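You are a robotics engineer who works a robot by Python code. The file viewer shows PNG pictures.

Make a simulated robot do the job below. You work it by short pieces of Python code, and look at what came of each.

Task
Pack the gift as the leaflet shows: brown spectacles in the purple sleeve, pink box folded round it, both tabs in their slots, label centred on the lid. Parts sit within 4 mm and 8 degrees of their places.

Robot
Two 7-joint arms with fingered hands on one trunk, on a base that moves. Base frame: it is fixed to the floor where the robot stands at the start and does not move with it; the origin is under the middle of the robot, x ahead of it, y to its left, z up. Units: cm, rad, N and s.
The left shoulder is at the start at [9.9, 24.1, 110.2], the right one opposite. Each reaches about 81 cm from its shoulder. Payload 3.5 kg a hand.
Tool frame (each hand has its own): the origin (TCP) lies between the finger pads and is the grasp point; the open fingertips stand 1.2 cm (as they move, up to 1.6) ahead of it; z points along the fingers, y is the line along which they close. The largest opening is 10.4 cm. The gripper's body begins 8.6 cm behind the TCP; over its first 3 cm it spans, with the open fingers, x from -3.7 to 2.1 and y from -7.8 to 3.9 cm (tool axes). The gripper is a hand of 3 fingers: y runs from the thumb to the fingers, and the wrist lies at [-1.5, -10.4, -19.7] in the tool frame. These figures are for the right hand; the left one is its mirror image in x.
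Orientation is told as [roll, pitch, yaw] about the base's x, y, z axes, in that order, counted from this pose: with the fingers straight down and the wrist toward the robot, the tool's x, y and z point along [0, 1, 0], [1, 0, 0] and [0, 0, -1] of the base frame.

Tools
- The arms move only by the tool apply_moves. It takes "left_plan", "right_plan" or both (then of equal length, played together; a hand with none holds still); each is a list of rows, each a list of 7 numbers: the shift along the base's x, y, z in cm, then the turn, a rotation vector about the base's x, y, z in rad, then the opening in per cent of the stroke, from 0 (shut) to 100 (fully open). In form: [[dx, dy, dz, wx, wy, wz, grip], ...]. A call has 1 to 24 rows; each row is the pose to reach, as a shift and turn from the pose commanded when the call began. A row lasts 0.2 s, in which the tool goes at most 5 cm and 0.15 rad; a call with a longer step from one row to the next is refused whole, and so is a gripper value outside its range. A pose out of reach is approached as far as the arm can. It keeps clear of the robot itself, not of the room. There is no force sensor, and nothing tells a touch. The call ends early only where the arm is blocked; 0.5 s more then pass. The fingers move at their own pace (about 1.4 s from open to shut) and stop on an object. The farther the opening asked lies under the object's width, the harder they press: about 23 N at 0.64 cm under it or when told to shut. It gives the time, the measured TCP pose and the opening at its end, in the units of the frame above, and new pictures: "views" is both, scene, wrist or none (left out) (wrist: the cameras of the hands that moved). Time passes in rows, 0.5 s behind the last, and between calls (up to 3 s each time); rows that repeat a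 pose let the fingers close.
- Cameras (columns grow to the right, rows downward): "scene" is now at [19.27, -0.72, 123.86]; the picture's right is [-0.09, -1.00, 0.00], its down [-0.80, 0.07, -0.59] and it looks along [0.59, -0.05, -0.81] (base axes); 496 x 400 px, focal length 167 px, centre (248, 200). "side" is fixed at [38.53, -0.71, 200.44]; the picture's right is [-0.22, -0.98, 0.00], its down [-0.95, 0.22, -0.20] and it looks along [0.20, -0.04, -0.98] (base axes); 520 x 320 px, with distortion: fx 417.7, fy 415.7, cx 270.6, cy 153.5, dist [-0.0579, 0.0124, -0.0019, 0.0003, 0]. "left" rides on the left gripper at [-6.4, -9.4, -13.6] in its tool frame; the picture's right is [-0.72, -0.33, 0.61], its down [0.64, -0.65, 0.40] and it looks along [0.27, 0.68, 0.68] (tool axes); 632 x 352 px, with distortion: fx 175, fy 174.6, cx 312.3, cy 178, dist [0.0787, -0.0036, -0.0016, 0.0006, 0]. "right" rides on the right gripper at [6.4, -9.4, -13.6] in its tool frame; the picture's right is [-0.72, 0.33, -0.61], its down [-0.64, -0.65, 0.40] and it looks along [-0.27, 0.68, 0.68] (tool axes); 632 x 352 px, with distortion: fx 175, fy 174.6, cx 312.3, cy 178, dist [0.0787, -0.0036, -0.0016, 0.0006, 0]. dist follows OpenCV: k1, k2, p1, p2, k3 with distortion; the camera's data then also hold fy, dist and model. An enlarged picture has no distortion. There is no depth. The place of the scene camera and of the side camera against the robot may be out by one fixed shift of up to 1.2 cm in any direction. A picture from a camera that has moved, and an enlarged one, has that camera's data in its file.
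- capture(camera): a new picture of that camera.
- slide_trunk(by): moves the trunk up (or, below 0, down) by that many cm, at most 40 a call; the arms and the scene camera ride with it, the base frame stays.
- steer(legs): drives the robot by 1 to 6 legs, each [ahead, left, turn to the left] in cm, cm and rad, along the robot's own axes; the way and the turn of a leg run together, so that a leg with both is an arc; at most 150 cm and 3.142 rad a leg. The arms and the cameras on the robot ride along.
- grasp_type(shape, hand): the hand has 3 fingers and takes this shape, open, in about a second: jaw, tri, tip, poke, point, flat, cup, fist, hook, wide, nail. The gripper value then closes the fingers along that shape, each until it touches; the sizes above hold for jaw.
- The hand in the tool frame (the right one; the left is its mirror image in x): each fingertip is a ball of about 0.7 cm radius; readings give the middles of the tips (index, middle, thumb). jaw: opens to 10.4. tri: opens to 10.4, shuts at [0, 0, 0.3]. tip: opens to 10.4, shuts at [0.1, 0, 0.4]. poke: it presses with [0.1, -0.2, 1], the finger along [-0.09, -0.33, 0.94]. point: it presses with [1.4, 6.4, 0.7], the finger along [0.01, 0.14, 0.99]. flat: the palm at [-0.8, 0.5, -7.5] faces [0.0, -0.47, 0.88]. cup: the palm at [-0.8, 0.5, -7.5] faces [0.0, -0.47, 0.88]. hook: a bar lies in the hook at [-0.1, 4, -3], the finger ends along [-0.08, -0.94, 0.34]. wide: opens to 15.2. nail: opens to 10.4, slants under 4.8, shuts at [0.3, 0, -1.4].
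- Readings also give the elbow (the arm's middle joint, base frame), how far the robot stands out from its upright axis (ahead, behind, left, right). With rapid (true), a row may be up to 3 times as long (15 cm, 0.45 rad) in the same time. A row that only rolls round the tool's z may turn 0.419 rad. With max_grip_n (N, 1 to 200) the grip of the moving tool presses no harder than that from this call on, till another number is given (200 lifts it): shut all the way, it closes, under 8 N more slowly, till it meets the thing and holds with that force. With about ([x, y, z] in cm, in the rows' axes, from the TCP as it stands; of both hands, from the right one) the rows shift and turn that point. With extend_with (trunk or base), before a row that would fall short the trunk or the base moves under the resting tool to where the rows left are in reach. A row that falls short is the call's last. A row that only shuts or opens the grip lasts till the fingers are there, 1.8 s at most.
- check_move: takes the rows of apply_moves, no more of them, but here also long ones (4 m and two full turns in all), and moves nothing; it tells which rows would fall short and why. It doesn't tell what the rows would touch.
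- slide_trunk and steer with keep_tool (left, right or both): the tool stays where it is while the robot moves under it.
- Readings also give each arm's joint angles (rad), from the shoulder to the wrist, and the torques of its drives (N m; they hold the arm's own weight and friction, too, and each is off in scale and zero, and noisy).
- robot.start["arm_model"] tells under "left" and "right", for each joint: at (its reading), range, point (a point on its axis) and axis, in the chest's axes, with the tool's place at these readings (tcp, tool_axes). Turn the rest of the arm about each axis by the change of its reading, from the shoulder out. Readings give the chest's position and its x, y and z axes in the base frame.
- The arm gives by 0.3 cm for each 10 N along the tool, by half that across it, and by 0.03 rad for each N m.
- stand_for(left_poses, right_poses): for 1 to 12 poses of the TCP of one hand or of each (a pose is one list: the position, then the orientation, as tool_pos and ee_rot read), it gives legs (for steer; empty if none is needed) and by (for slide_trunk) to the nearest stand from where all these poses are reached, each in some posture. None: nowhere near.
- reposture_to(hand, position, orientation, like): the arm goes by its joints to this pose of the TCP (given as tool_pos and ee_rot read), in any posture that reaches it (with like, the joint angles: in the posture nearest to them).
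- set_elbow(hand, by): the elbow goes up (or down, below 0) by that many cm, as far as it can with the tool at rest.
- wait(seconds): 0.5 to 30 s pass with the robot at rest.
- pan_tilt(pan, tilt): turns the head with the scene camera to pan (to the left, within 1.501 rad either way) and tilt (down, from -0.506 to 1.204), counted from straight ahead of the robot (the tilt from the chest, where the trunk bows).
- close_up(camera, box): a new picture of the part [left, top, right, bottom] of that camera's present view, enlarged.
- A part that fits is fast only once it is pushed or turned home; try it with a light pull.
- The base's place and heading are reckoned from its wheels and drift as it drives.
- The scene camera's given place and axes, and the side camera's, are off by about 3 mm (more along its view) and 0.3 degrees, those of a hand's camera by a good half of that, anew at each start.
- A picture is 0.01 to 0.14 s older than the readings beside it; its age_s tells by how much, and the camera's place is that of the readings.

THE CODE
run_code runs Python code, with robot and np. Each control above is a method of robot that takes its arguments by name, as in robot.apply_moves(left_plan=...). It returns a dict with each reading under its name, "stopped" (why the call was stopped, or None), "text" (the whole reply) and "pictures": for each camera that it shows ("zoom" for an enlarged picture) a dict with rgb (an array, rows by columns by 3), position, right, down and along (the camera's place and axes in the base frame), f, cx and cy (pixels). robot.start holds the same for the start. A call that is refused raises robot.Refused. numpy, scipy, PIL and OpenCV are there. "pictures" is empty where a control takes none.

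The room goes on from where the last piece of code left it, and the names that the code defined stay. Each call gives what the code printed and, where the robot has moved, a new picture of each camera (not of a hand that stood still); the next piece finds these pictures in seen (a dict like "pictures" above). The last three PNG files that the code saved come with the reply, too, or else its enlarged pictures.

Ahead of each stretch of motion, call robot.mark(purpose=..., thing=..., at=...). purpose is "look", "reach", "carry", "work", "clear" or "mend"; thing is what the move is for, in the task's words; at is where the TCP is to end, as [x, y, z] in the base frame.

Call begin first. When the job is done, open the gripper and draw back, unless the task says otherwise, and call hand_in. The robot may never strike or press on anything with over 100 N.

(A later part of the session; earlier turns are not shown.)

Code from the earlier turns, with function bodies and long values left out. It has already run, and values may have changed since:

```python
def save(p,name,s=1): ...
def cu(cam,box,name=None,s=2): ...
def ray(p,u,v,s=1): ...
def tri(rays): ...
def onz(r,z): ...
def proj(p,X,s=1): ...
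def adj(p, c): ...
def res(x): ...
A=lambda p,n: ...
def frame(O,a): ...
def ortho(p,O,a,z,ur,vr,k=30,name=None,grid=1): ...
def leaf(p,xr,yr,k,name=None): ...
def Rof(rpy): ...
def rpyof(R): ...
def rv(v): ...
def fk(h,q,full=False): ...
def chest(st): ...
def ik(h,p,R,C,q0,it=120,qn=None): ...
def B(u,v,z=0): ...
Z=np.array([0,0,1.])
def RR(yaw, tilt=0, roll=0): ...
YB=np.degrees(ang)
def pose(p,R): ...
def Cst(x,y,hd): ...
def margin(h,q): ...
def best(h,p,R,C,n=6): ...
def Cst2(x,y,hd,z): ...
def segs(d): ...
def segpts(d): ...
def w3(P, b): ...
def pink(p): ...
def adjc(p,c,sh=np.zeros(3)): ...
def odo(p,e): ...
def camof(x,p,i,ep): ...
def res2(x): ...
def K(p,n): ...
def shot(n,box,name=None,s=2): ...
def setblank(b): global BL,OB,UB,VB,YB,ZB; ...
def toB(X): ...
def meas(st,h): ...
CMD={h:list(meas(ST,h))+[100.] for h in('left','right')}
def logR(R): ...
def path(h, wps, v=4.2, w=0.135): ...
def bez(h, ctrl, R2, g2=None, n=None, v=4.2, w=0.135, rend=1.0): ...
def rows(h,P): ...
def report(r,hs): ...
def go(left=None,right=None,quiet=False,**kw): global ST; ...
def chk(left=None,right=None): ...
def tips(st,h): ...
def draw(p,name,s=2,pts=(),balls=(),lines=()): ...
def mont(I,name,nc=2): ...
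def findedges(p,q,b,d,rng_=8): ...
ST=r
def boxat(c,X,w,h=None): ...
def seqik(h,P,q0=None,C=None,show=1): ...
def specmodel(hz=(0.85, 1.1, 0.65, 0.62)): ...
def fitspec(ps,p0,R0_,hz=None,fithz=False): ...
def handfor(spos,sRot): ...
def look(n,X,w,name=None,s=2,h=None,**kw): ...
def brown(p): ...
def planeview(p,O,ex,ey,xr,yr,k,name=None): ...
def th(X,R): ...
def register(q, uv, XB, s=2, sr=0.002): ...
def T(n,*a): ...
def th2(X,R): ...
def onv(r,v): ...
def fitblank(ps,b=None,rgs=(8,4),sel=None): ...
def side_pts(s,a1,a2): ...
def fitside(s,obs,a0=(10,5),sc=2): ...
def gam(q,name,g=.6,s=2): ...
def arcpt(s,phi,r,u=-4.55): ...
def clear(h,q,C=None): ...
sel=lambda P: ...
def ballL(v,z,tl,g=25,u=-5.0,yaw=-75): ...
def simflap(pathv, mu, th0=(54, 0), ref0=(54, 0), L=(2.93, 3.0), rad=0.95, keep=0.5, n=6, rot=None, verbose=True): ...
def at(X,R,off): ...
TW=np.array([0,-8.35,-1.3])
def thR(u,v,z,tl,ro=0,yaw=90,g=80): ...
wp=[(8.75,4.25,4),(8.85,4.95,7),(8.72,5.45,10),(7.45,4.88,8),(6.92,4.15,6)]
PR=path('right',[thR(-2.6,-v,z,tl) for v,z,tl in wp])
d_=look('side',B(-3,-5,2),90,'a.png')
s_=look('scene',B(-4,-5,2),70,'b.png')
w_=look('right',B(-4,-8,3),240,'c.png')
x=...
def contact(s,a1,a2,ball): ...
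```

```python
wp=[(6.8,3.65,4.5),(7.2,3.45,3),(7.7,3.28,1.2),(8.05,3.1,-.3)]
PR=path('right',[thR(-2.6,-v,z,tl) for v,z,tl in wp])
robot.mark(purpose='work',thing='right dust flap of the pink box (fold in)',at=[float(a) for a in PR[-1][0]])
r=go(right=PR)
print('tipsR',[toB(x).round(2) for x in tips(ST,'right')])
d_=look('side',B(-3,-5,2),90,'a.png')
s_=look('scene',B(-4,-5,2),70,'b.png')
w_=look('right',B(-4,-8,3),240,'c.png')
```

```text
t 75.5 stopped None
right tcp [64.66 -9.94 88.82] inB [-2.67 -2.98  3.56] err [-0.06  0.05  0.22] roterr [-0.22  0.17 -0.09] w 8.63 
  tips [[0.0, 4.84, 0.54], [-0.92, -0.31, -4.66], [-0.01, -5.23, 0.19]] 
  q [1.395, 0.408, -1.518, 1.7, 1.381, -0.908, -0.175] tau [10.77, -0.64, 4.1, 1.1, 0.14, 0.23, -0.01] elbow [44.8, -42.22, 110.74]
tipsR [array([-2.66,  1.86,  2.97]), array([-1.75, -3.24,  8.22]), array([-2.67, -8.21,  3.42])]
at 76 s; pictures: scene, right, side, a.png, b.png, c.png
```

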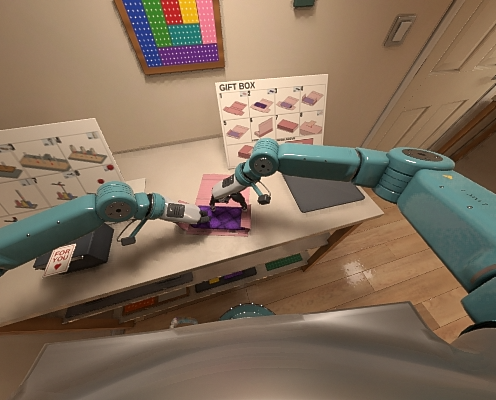

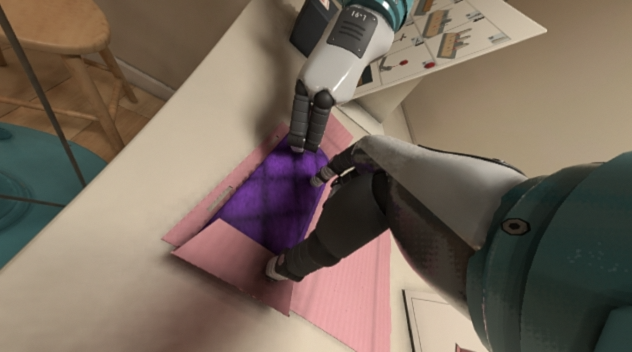

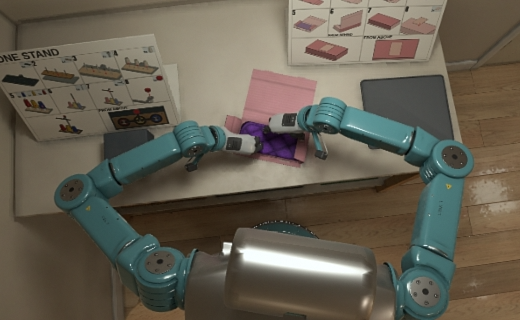

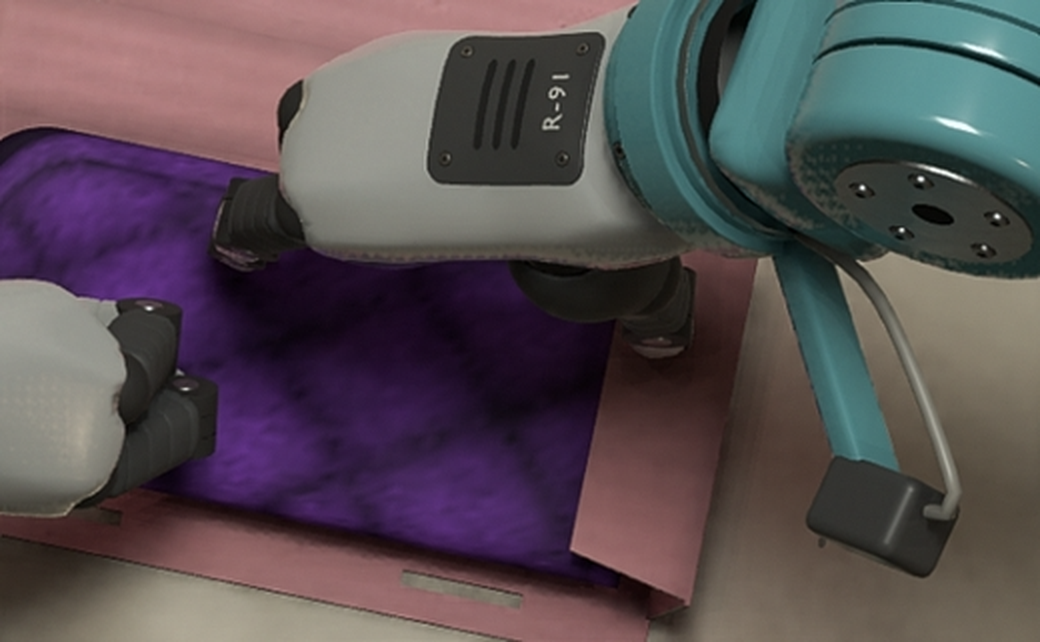

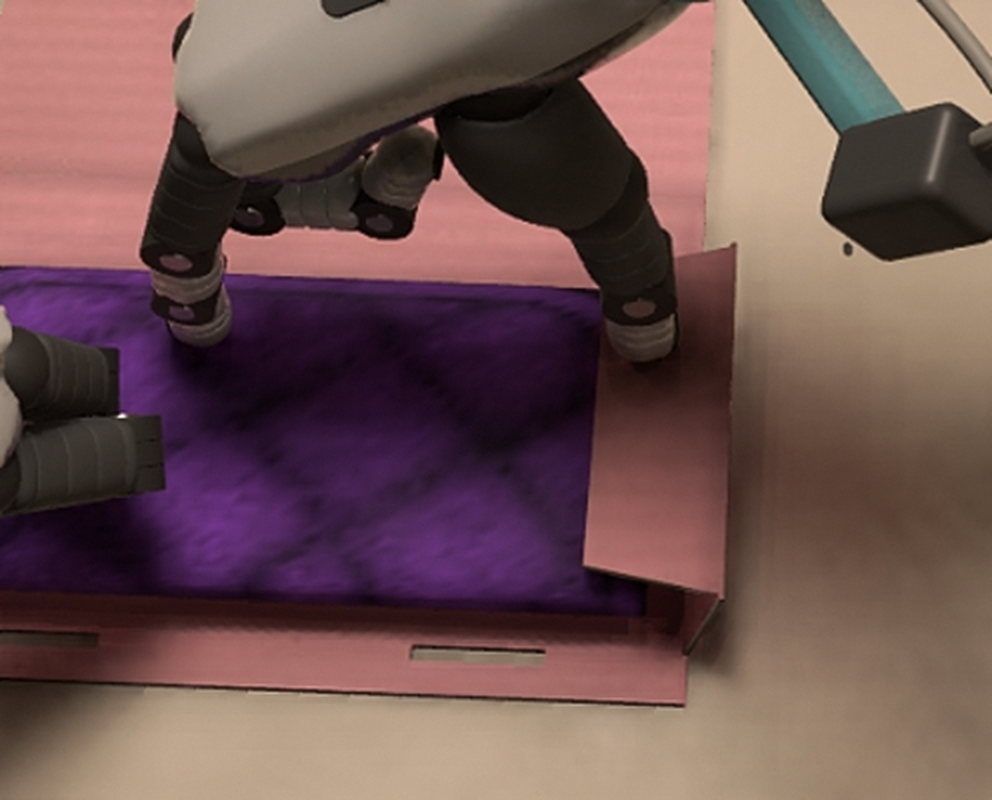

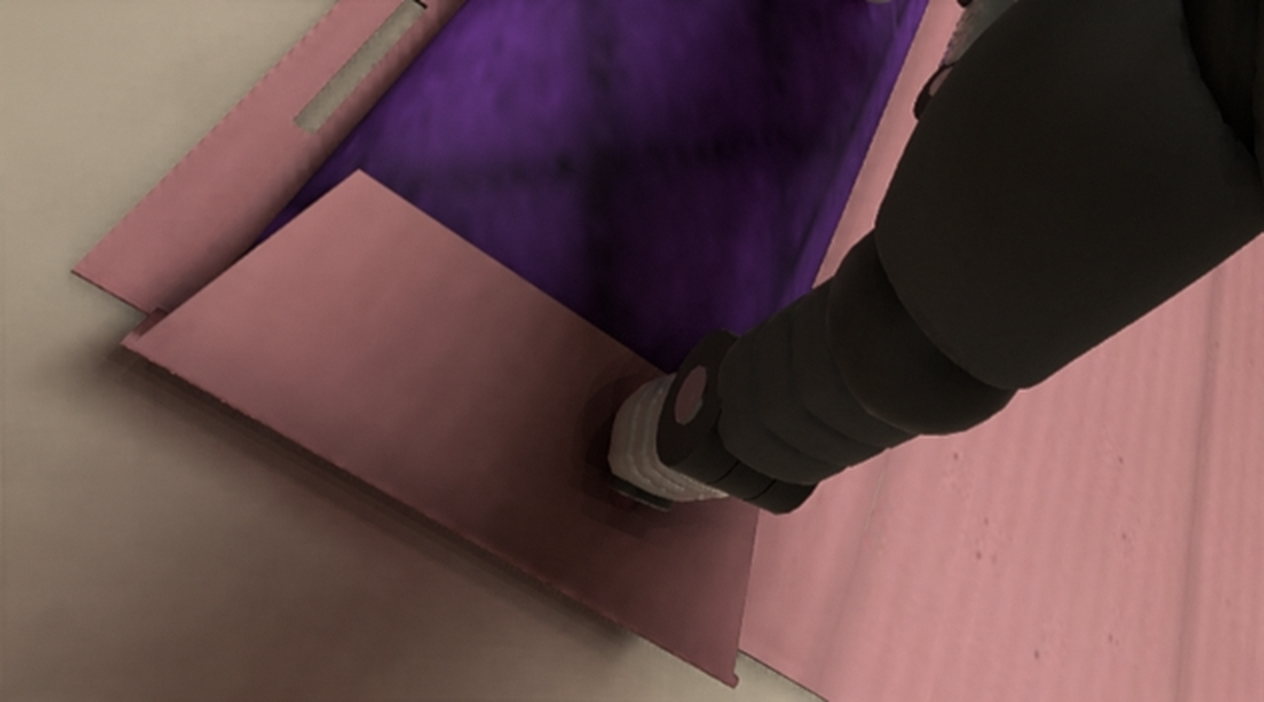

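```python
x=fitside(-1,[(s_,{'en':(584,567),'wn':(722,597),'hn':(686,653),'bn':(686,705),'wf':(735,244)}),(d_,{'en':(570,550),'wn':(688,606),'hn':(648,619)}),(w_,{'en':(359,169),'wn':(122,343),'bn':(71,272),'wf':(736,686)})],(80,100))
print(contact(-1,*x[:2],toB(tips(ST,'right')[2])-[0,x[3],0]))
R2=RR(YB-90,22,30);p2=at(B(-7,15,3.9),R2,TW)+Z*3.0
PL=bez('left',[CMD['left'][0]+Z*3,p2],R2,12)
chk(left=PL)
robot.mark(purpose='reach',thing='left dust flap of the pink box',at=[float(a) for a in p2-Z*3])
r=go(left=PL)
ST=robot.grasp_type(shape='wide',hand='left');CMD['left'][2]=100
print(ST['text']);print('tipsL',[toB(x).round(2) for x in tips(ST,'left')])
d_=look('side',B(-3,4,2),150,'a.png',balls=tips(ST,'left'))
s_=look('scene',B(-4,4,4),125,'b.png',balls=tips(ST,'left'))
w_=look('left',B(-6,9,6),400,'c.png',balls=tips(ST,'left'))
```

```text
angles [ 76.14 107.49] shift [ 0.06 -0.13] cost 9.4 edge [-8.53 -7.33  2.65]
(np.float64(2.21), np.float64(0.72))
3 rows; every row is in reach
left fingertips at the last pose, as now bent (base frame): [[62.5, 1.1, 95.3], [63.5, 3.8, 98.0], [63.9, 3.2, 94.5]]
t 76.9 stopped None
left tcp [63.77  1.28 93.79] inB [-8.2   6.83  8.53] err [-0.19  0.15 -0.03] roterr [-0.03  0.02  0.08] w 1.32 
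  tips [[-0.35, 1.43, -1.38], [0.92, -0.42, -4.74], [-0.27, -1.36, -1.49]] 
  q [0.843, 1.162, -1.009, 2.122, 2.028, -0.665, -1.588] tau [5.39, 4.78, 7.19, 1.93, 0.77, 0.22, -0.11] elbow [52.28, 43.8, 109.75]
t: 77.9
left_tool_pos: [63.76, 1.27, 93.77]
left_ee_rot: [0.559, -0.33, -2.207]
left_gripper_width: 14.66
left_shape: wide
left_fingertips: [[-0.57, 8.04, -1.3], [1.09, 7.6, -0.99], [0.11, -8.15, -1.18]]
left_joint angles: [0.843, 1.161, -1.009, 2.122, 2.026, -0.667, -1.588]
left_joint torques: [5.53, 5.2, 7.27, 2.72, 0.77, 0.3, -0.14]
left_elbow: [52.28, 43.8, 109.75]
right_tool_pos: [64.64, -10.11, 88.83]
right_ee_rot: [0.0, 0.015, 1.134]
right_gripper_width: 8.2
right_shape: nail
right_fingertips: [[0.0, 4.84, 0.54], [-0.92, -0.31, -4.66], [0.04, -4.89, 0.2]]
right_joint angles: [1.395, 0.41, -1.52, 1.7, 1.381, -0.911, -0.173]
right_joint torques: [9.93, -1.17, 3.87, 1.04, 0.01, 0.71, 0.0]
right_elbow: [44.6, -41.89, 110.75]
trunk travel left (down, up): [-28.9, 46.5]
robot x, y, heading: [21.3, 0.07, -0.292]
stands out: [49.6, 24.0, 58.0, 39.3]
chest position: [25.87, -1.29, 119.56]
chest axes: [[0.949, -0.285, -0.135], [0.2877, 0.9577, 0.0001], [0.1293, -0.039, 0.9908]]
head pan, tilt: [-0.091, 0.941]
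tipsL [array([-10.83,  -0.15,  11.87]), array([-9.16,  0.14, 12.31]), array([-7.11, 14.81,  6.87])]
at 78 s; pictures: scene, right, left, side, a.png, b.png, c.png
```

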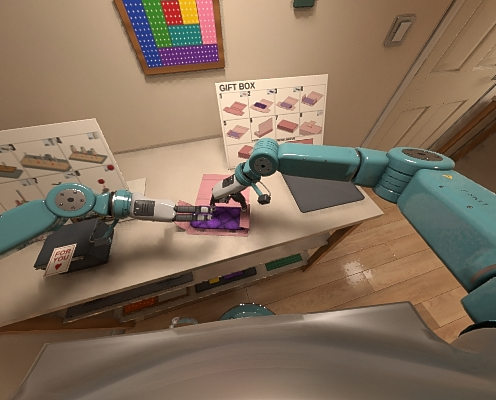

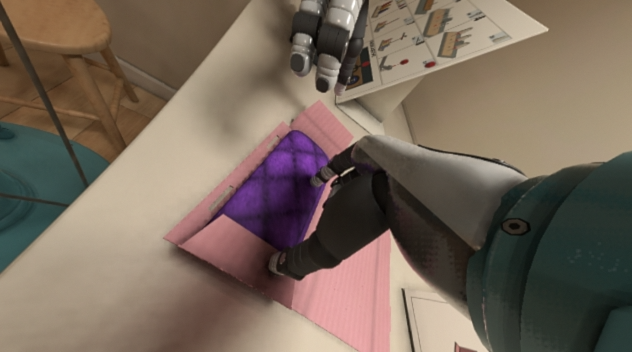

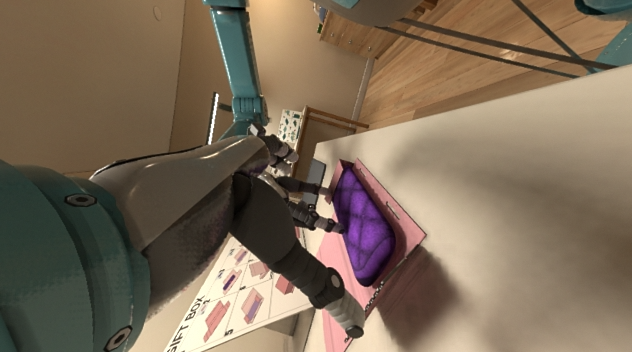

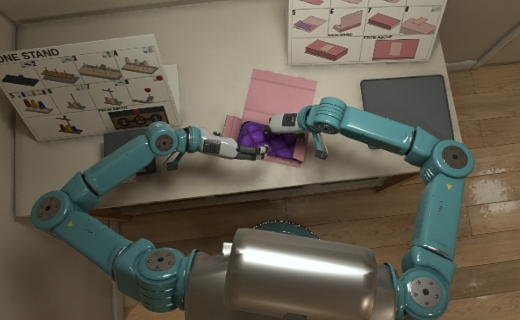

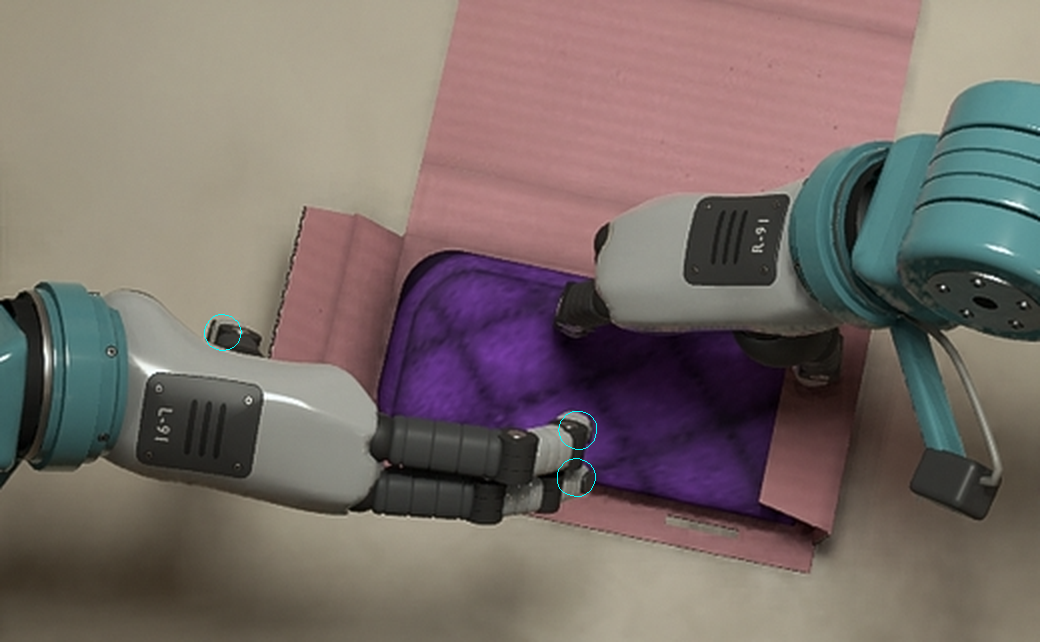

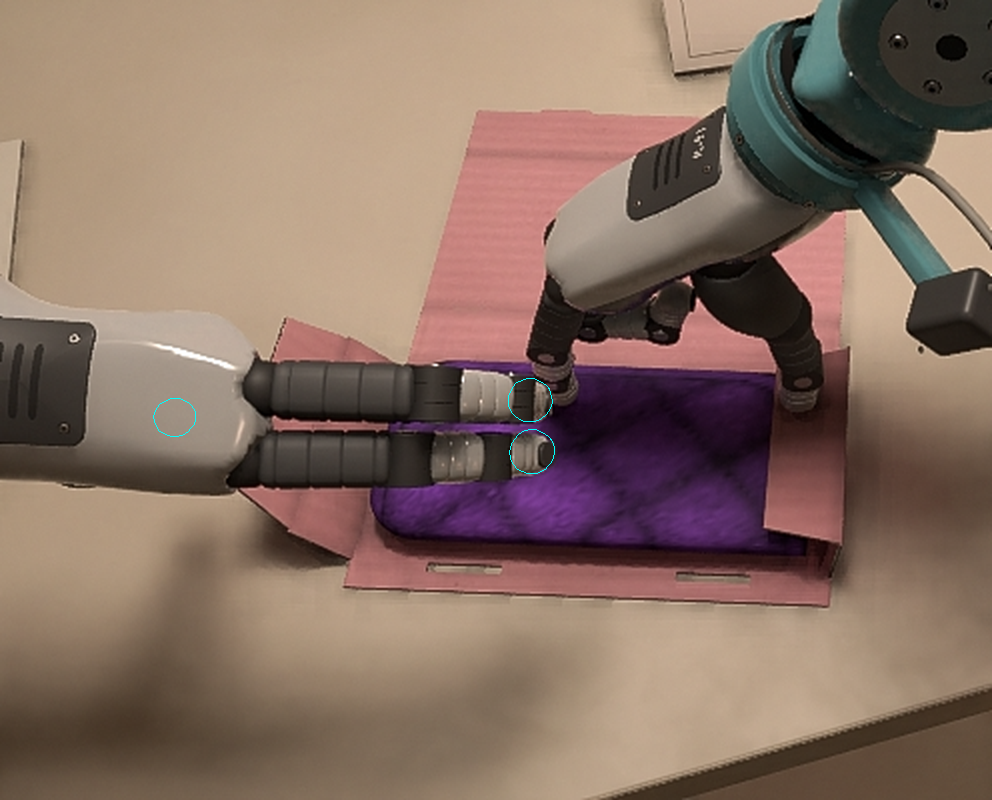

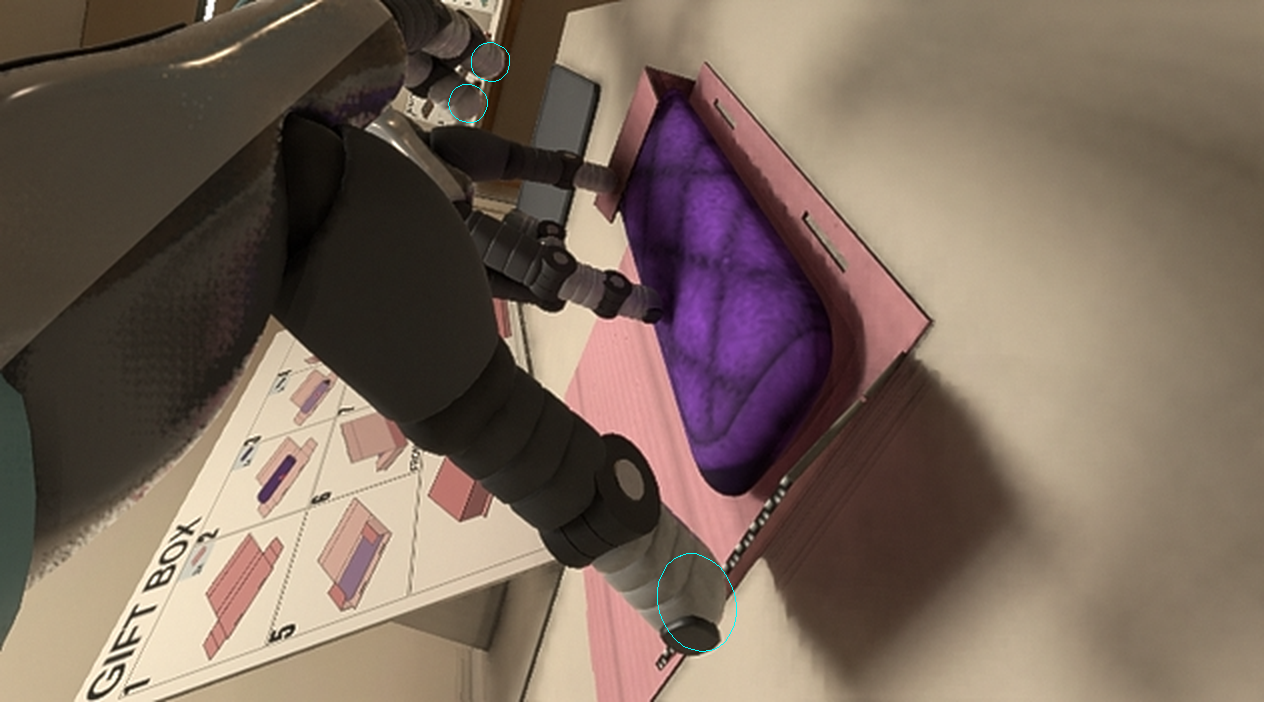

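```python
p,R=meas(ST,'left')
for nm,uv in (('tip',(688,600)),('ip',(600,498)),('prox',(470,385)),('base',(370,260))):
    o,d=ray(w_,*uv,2);o=R.T@(o-p);d=R.T@d;t=(.1-o[0])/d[0];print(nm,(o+t*d).round(2))
b=fitblank([look('side',B(2,0,0),150),look('scene',B(0,0,0),125)],sel=sel)
x=fitside(1,[(s_,{'ef':(286,319),'wf':(348,336),'wn':(288,529),'hn':(351,558),'bn':(344,587)}),(d_,{'ef':(305,207),'wf':(357,213),'hf':(405,234)}),(w_,{'hn':(905,354),'wn':(862,398),'en':(785,482),'bn':(932,321),'ef':(660,664)})],(53,3))
sl=[B(u,v,1.15) for u,v in((-8.8,9),(-.45,9),(-.45,-8.75),(-8.8,-8.75),(-8.8,9))]
z_=look('side',B(-4.6,0,1),100,'a.png',lines=[sl,[B(-10.46,9.6,0),B(0,9.6,0),B(0,-9.6,0),B(-10.46,-9.6,0),B(-10.46,9.6,0)]])
z_=look('scene',B(-4.6,0,1),75,'b.png',lines=[sl,[B(-10.46,9.6,0),B(0,9.6,0),B(0,-9.6,0),B(-10.46,-9.6,0),B(-10.46,9.6,0)]])
```

```text
tip [ 0.1  -8.11 -1.49]
ip [ 0.1  -6.4  -3.13]
prox [ 0.1  -4.59 -5.84]
base [ 0.1  -2.52 -7.62]
blank [40, 71] 0.5 shift [0.04 0.09 0.  ] yaw -24.557842199989608
angles [53.79  0.54] shift [0.07 0.07] cost 6.6 edge [-8.53 13.1   4.8 ]
at 78 s; pictures: a.png, b.png
```

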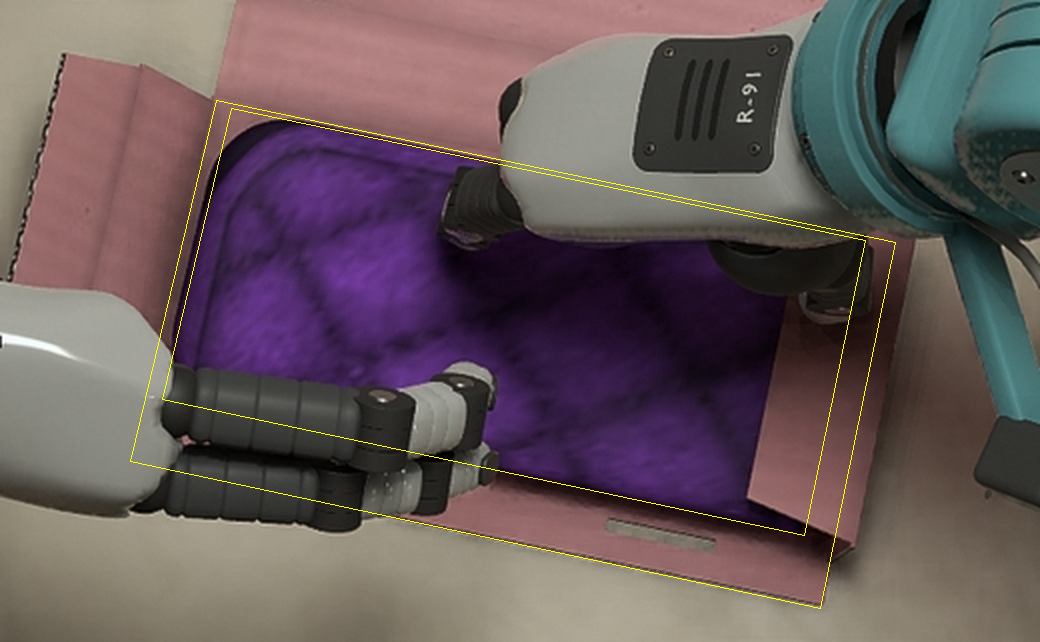

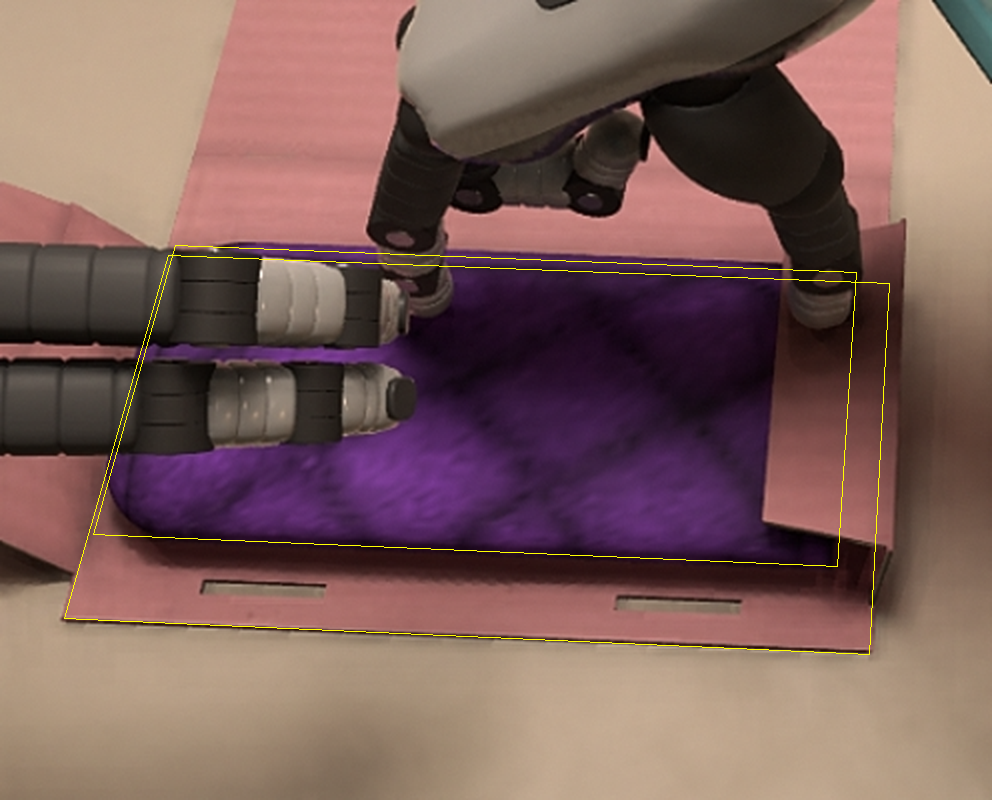

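```python
TW=np.array([.11,-8.15,-1.25])
def thL(u,v,z,tl,ro,yaw=-90,g=100):
    R=RR(YB+yaw,tl,ro);return (at(B(u,v,z),R,TW),R,g)
PL=path('left',[thL(-7.1,v+.07,z,tl,30) for v,z,tl in [(14.75,5.0,26),(14.05,4.25,28),(12.6,5.0,28),(11.05,5.35,28),(9.5,5.35,28),(8.5,5.3,27)]])
P2=[thL(*a) for a in [(-7.1,7.5,4.88,21,31),(-7.1,6.97,4.15,16,33),(-7.15,6.9,3.68,11,37,-89),(-7.25,7.35,3.45,7,42,-88),(-7.35,7.85,3.35,4,46,-87.5),(-7.4,8.1,3.3,2.2,48,-87.5)]]
chk(left=PL+P2)
q=seqik('left',PL+P2,show=2);print(clear('left',q))
robot.mark(purpose='work',thing='left dust flap of the pink box (fold in)',at=[float(a) for a in PL[-1][0]])
r=go(left=PL)
print('tipsL',[toB(x).round(2) for x in tips(ST,'left')])
d_=look('side',B(-4,5,2),100,'a.png')
s_=look('scene',B(-4,5,3),80,'b.png')
w_=look('left',B(-6,8,3),300,'c.png')
```

```text
12 rows; every row is in reach
left fingertips at the last pose, as now bent (base frame): [[57.8, -12.4, 88.5], [59.3, -12.5, 89.6], [64.9, 2.1, 88.5]]
0 [63.62  1.48 92.33] [ 0.76  1.14 -0.97  2.05  2.17 -0.7  -1.78] m 0.46 e 0.00 0.000 elbow [ 51.81  43.61 108.28]
2 [62.63 -0.33 92.56] [ 0.77  1.1  -0.99  2.06  2.15 -0.68 -1.76] m 0.45 e 0.00 0.000 elbow [ 52.32  42.76 107.42]
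4 [61.33 -3.14 92.91] [ 0.83  1.04 -1.06  2.1   2.02 -0.61 -1.62] m 0.41 e 0.00 0.000 elbow [ 53.54  41.3  106.75]
6 [60.76 -5.46 91.59] [ 0.97  0.98 -1.25  2.17  1.59 -0.51 -1.2 ] m 0.34 e 0.00 0.000 elbow [ 55.56  39.53 107.23]
8 [61.16 -6.51 89.14] [ 0.91  0.9  -1.28  2.25  0.89 -0.58 -0.67] m 0.27 e 0.00 0.000 elbow [ 55.57  37.86 105.04]
10 [62.22 -5.9  88.06] [ 0.73  0.86 -1.2   2.31  0.44 -0.7  -0.51] m 0.21 e 0.00 0.000 elbow [ 53.27  37.71 102.  ]
11 [62.49 -5.71 87.85] [ 0.69  0.85 -1.18  2.31  0.35 -0.72 -0.49] m 0.20 e 0.00 0.000 elbow [ 52.7   37.64 101.35]
{'leaf2': (21.4, 'fore'), 'leaf1': (30.1, 'palm'), 'disp': (4.9, 'elbow'), 'table': (4.4, 'cam')}
t 79.6 stopped None
left tcp [60.7  -4.09 92.81] inB [-8.72  0.66  7.55] err [-0.25  0.03  0.07] roterr [-0.01  0.07 -0.28] w 15.15 
  tips [[-0.6, 8.27, -1.41], [1.06, 8.29, -1.27], [0.07, -8.43, -1.59]] 
  q [0.836, 1.014, -1.075, 2.128, 1.918, -0.597, -1.52] tau [5.9, 3.3, 6.66, 3.46, 0.9, 0.32, -0.12] elbow [53.97, 40.69, 106.36]
tipsL [array([-11.78,  -6.05,  11.6 ]), array([-10.28,  -6.13,  12.33]), array([-7.42,  8.89,  5.49])]
at 80 s; pictures: scene, right, left, side, a.png, b.png, c.png
```

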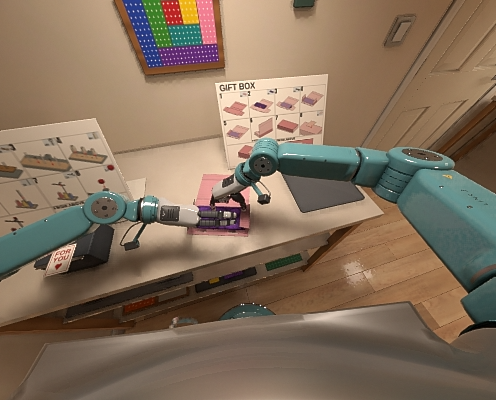

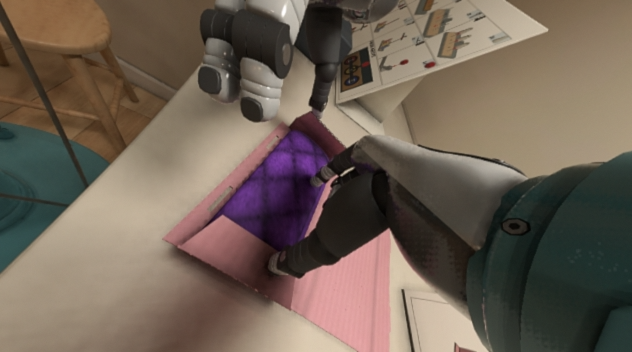

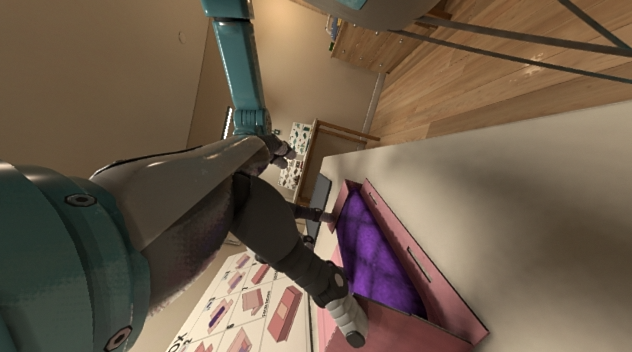

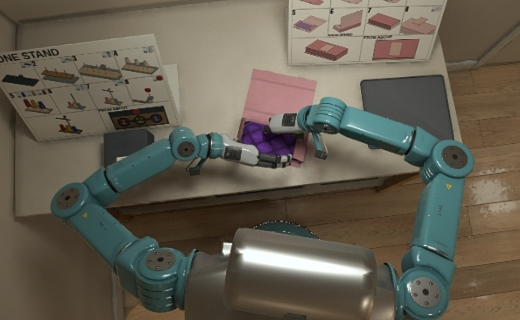

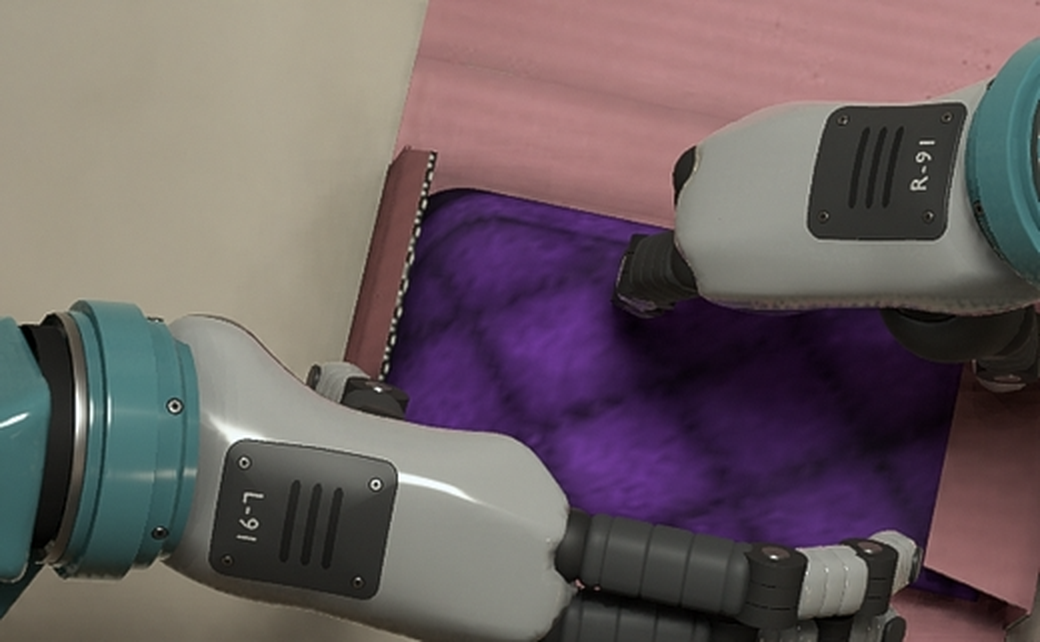

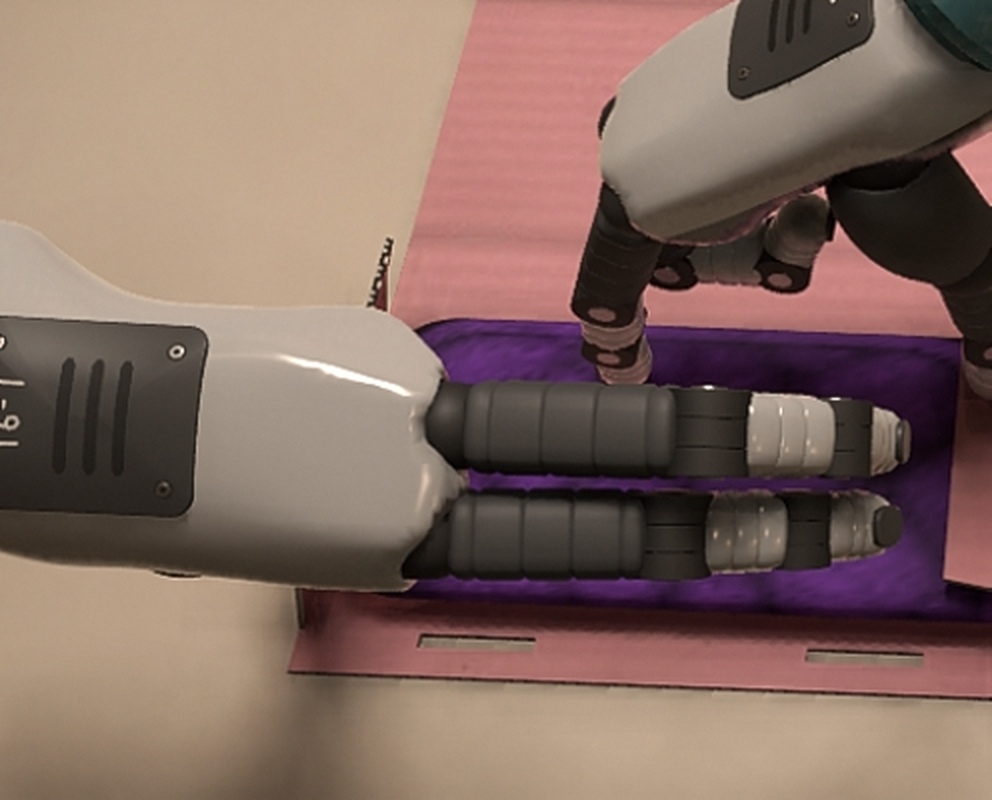

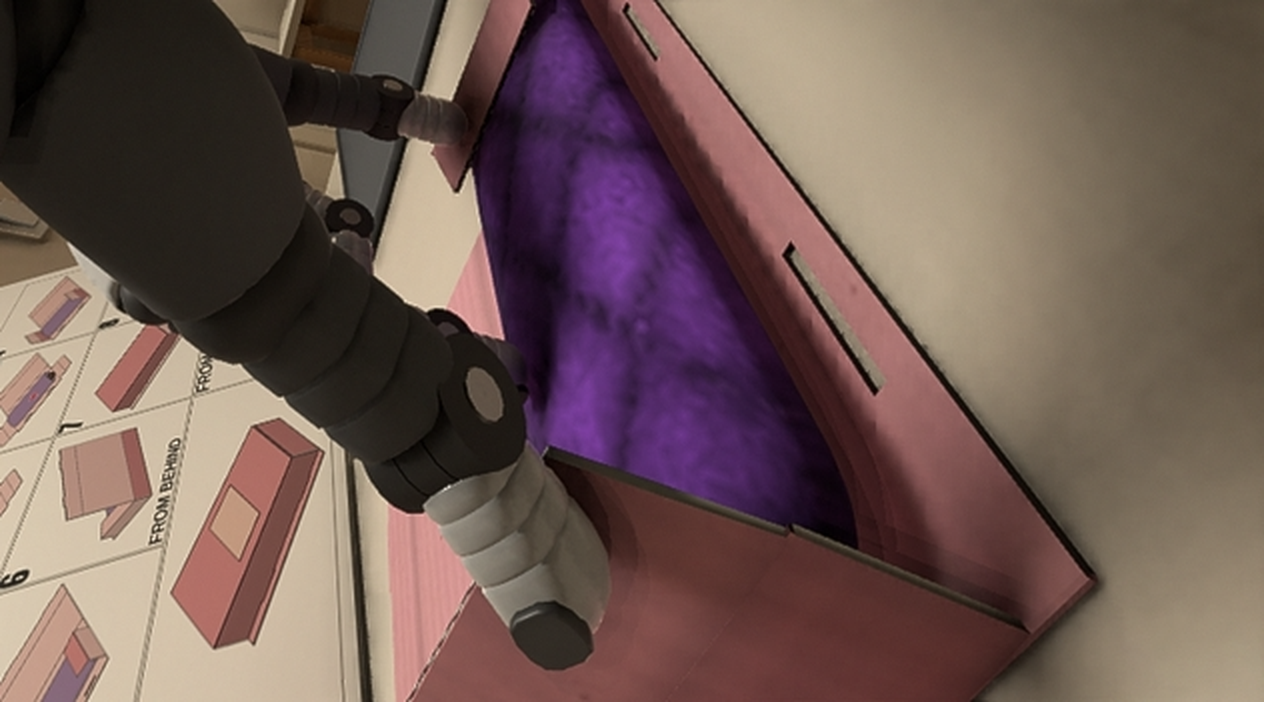

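```python
x=fitside(1,[(s_,{'ef':(391,239),'bn':(288,671),'hn':(301,628)}),(d_,{'ef':(434,152),'wf':(408,147),'hf':(392,165)}),(w_,{'hn':(1031,630),'wn':(790,527),'en':(547,451),'bn':(1094,578)})],(100,3))
print(contact(1,*x[:2],toB(tips(ST,'left')[2])-[0,x[3],0]))
draw(w_,'c.png',2,balls=tips(ST,'left'));
```

```text
angles [105.6    4.12] shift [0.02 0.05] cost 5.3 edge [-8.53  7.82  5.65]
(np.float64(2.51), np.float64(0.91))
at 80 s; pictures: c.png
```

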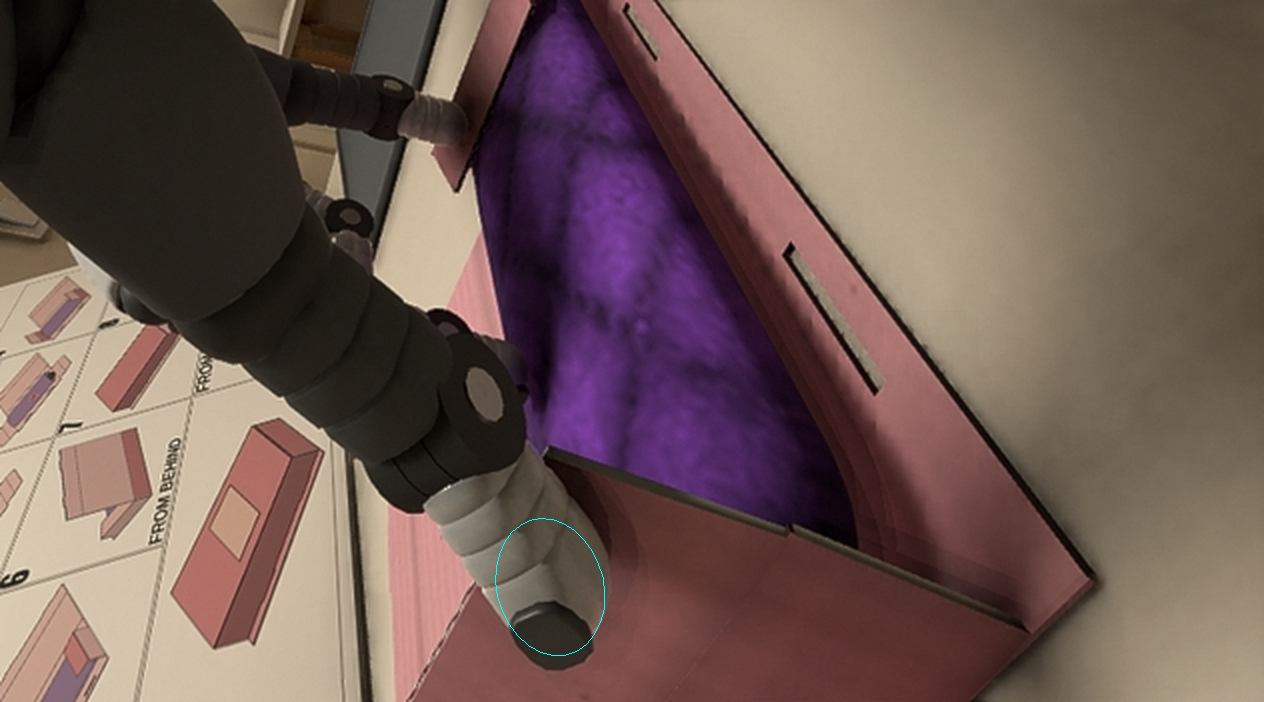

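```python
TW=np.array([.07,-8.42,-1.52])
print(toB(CMD['left'][0]+CMD['left'][1]@TW))
P2=[thL(*a) for a in [(-7.15,7.6,4.9,21,31),(-7.15,7.0,4.15,16,33,-89.5),(-7.2,6.9,3.68,11.5,37,-89),(-7.25,7.3,3.45,7.5,42,-88),(-7.3,7.75,3.35,4.7,46,-87),(-7.35,8.1,3.3,2.9,48,-86.5)]]
for p,R,g in P2: print([toB(p+R@t).round(2) for t in np.array(ST['left_fingertips'])])
PL=path('left',P2)
chk(left=PL)
robot.mark(purpose='work',thing='left dust flap of the pink box (fold in, hold both flaps)',at=[float(a) for a in PL[-1][0]])
r=go(left=PL)
print('tipsL',[toB(x).round(2) for x in tips(ST,'left')])
d_=look('side',B(-3,0,2),130,'a.png')
s_=look('scene',B(-4,0,3),100,'b.png')
w_=look('left',B(-6,6,3),300,'c.png')
```

```text
[-7.19  8.93  5.38]
[array([-10.75,  -8.02,   9.59]), array([-9.27, -8.09, 10.34]), array([-7.18,  7.63,  4.95])]
[array([-10.02,  -9.1 ,   7.55]), array([-8.56, -9.14,  8.35]), array([-7.19,  7.03,  4.2 ])]
[array([-9.39, -9.52,  5.85]), array([-7.98, -9.54,  6.74]), array([-7.24,  6.92,  3.73])]
[array([-8.55, -9.32,  4.54]), array([-7.23, -9.31,  5.55]), array([-7.3 ,  7.32,  3.5 ])]
[array([-7.8 , -8.94,  3.74]), array([-6.55, -8.91,  4.84]), array([-7.35,  7.76,  3.4 ])]
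[array([-7.32, -8.6 ,  3.29]), array([-6.11, -8.56,  4.43]), array([-7.4 ,  8.11,  3.35])]
6 rows; every row is in reach
left fingertips at the last pose, as now bent (base frame): [[57.9, -13.0, 88.6], [59.0, -13.5, 89.8], [64.9, 2.2, 88.5]]
t 81.4 stopped None
left tcp [62.54 -6.14 88.15] inB [-6.19 -0.42  2.89] err [-0.15 -0.04  0.37] roterr [ 0.38 -0.26  0.21] w 15.14 
  tips [[-0.6, 8.27, -1.41], [1.06, 8.29, -1.27], [0.1, -8.3, -1.42]] 
  q [0.665, 0.826, -1.14, 2.316, 0.356, -0.756, -0.511] tau [3.97, 3.86, 4.84, 3.32, 0.21, 0.08, 0.09] elbow [52.44, 37.11, 100.53]
tipsL [array([-7.42, -8.71,  3.6 ]), array([-6.21, -8.67,  4.74]), array([-7.41,  7.87,  3.7 ])]
at 82 s; pictures: scene, left, side, a.png, b.png, c.png
```

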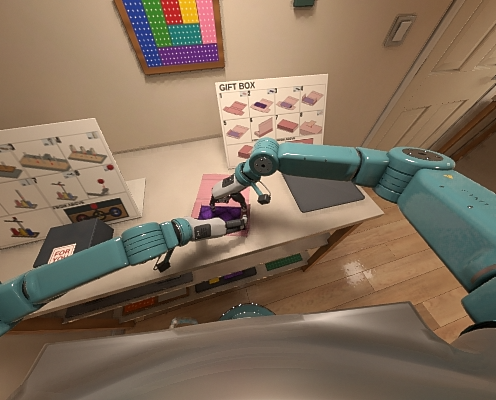

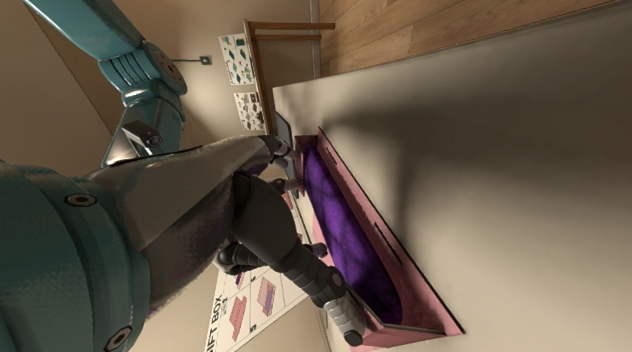

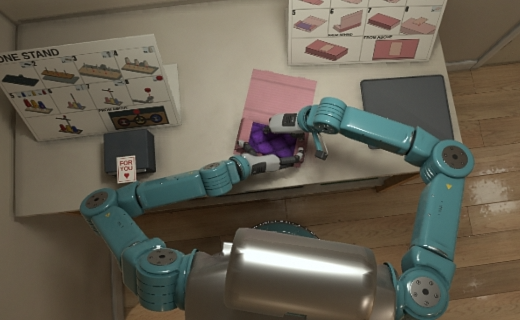

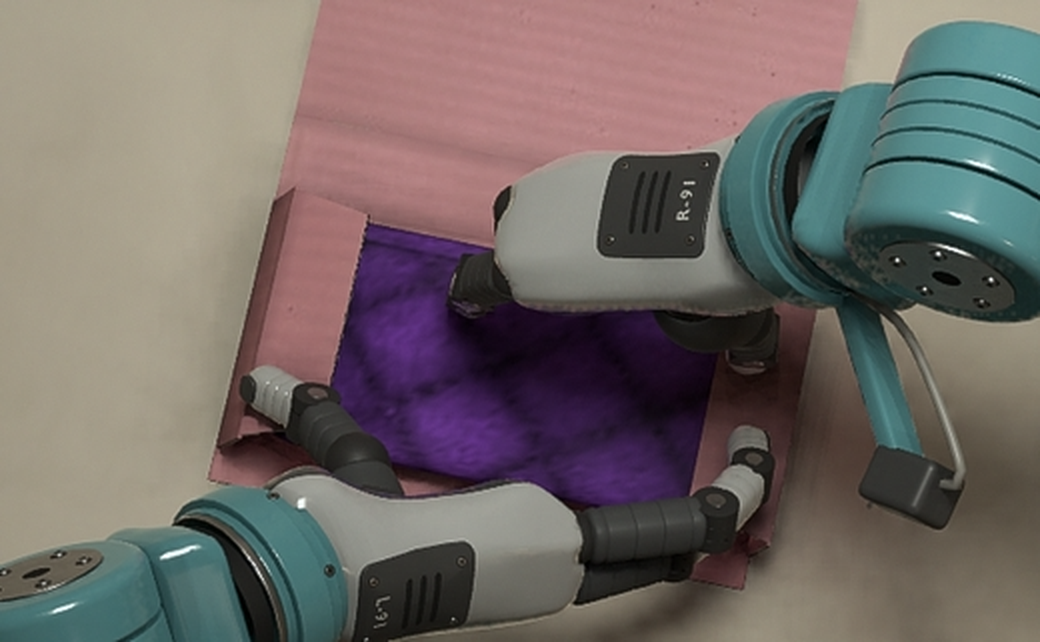

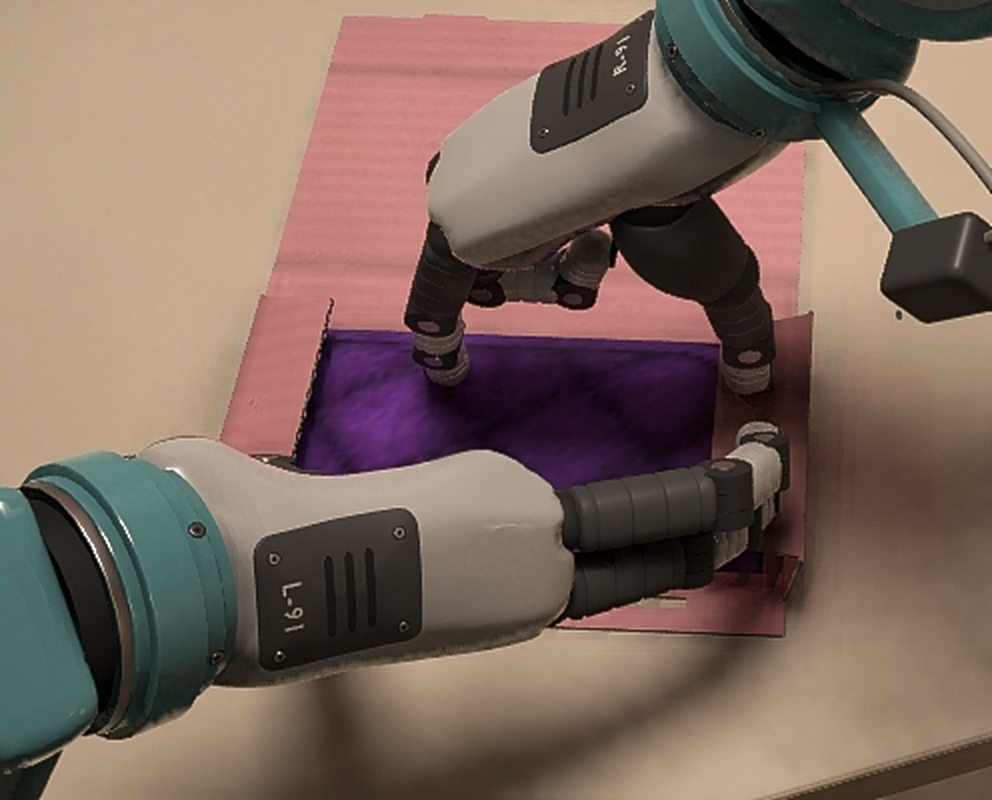

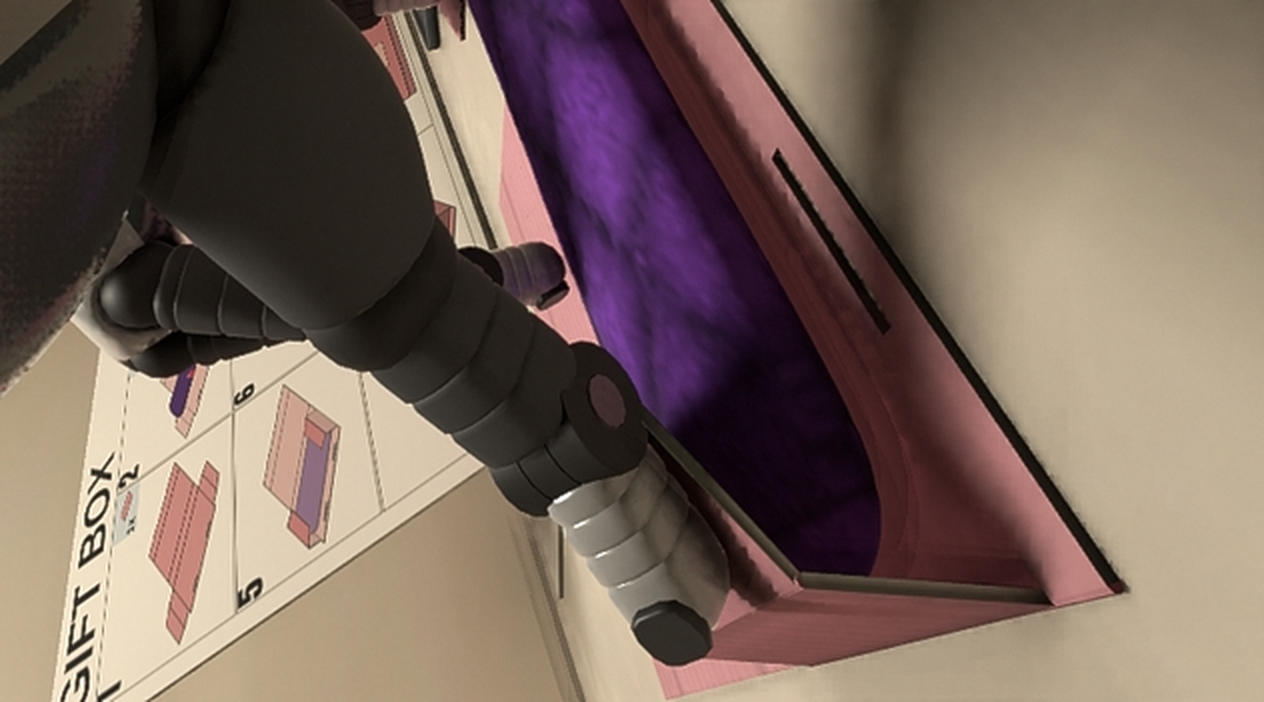

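```python
xl=fitside(1,[(s_,{'ef':(332,299),'wf':(261,296)}),(d_,{'ef':(368,215),'wf':(295,187),'hf':(277,201),'hn':(218,445),'wn':(238,437),'bn':(208,480)}),(w_,{'hn':(1052,600),'wn':(798,578),'bn':(1123,592),'hf':(812,666)})],(105,60))
print(contact(1,*xl[:2],toB(tips(ST,'left')[2])-[0,xl[3],0]))
xr=fitside(-1,[(s_,{'wf':(812,314),'wn':(801,558),'hn':(785,597),'bn':(784,636)}),(d_,{'bn':(742,588),'wn':(771,546)})],(76,107))
print(contact(-1,*xr[:2],toB(tips(ST,'left')[0])-[0,xr[3],0]))
print('tipsR',[toB(x).round(2) for x in tips(ST,'right')])
w2=look('right',B(-5,-6,3),260,'c.png',balls=list(tips(ST,'left')))
z_=look('side',B(-5,8,3),45,'a.png',balls=tips(ST,'left'))
```

```text
angles [111.8   45.89] shift [-0.04  0.05] cost 12.8 edge [-8.53  5.76  3.86]
(np.float64(1.03), np.float64(0.63))
angles [ 80.22 500.66] shift [0.14 0.01] cost 1.9 edge [-8.53 -7.85  0.92]
(np.float64(0.59), np.float64(1.45))
tipsR [array([-2.64,  1.71,  2.97]), array([-1.73, -3.37,  8.23]), array([-2.64, -8.21,  3.26])]
at 82 s; pictures: c.png, a.png
```

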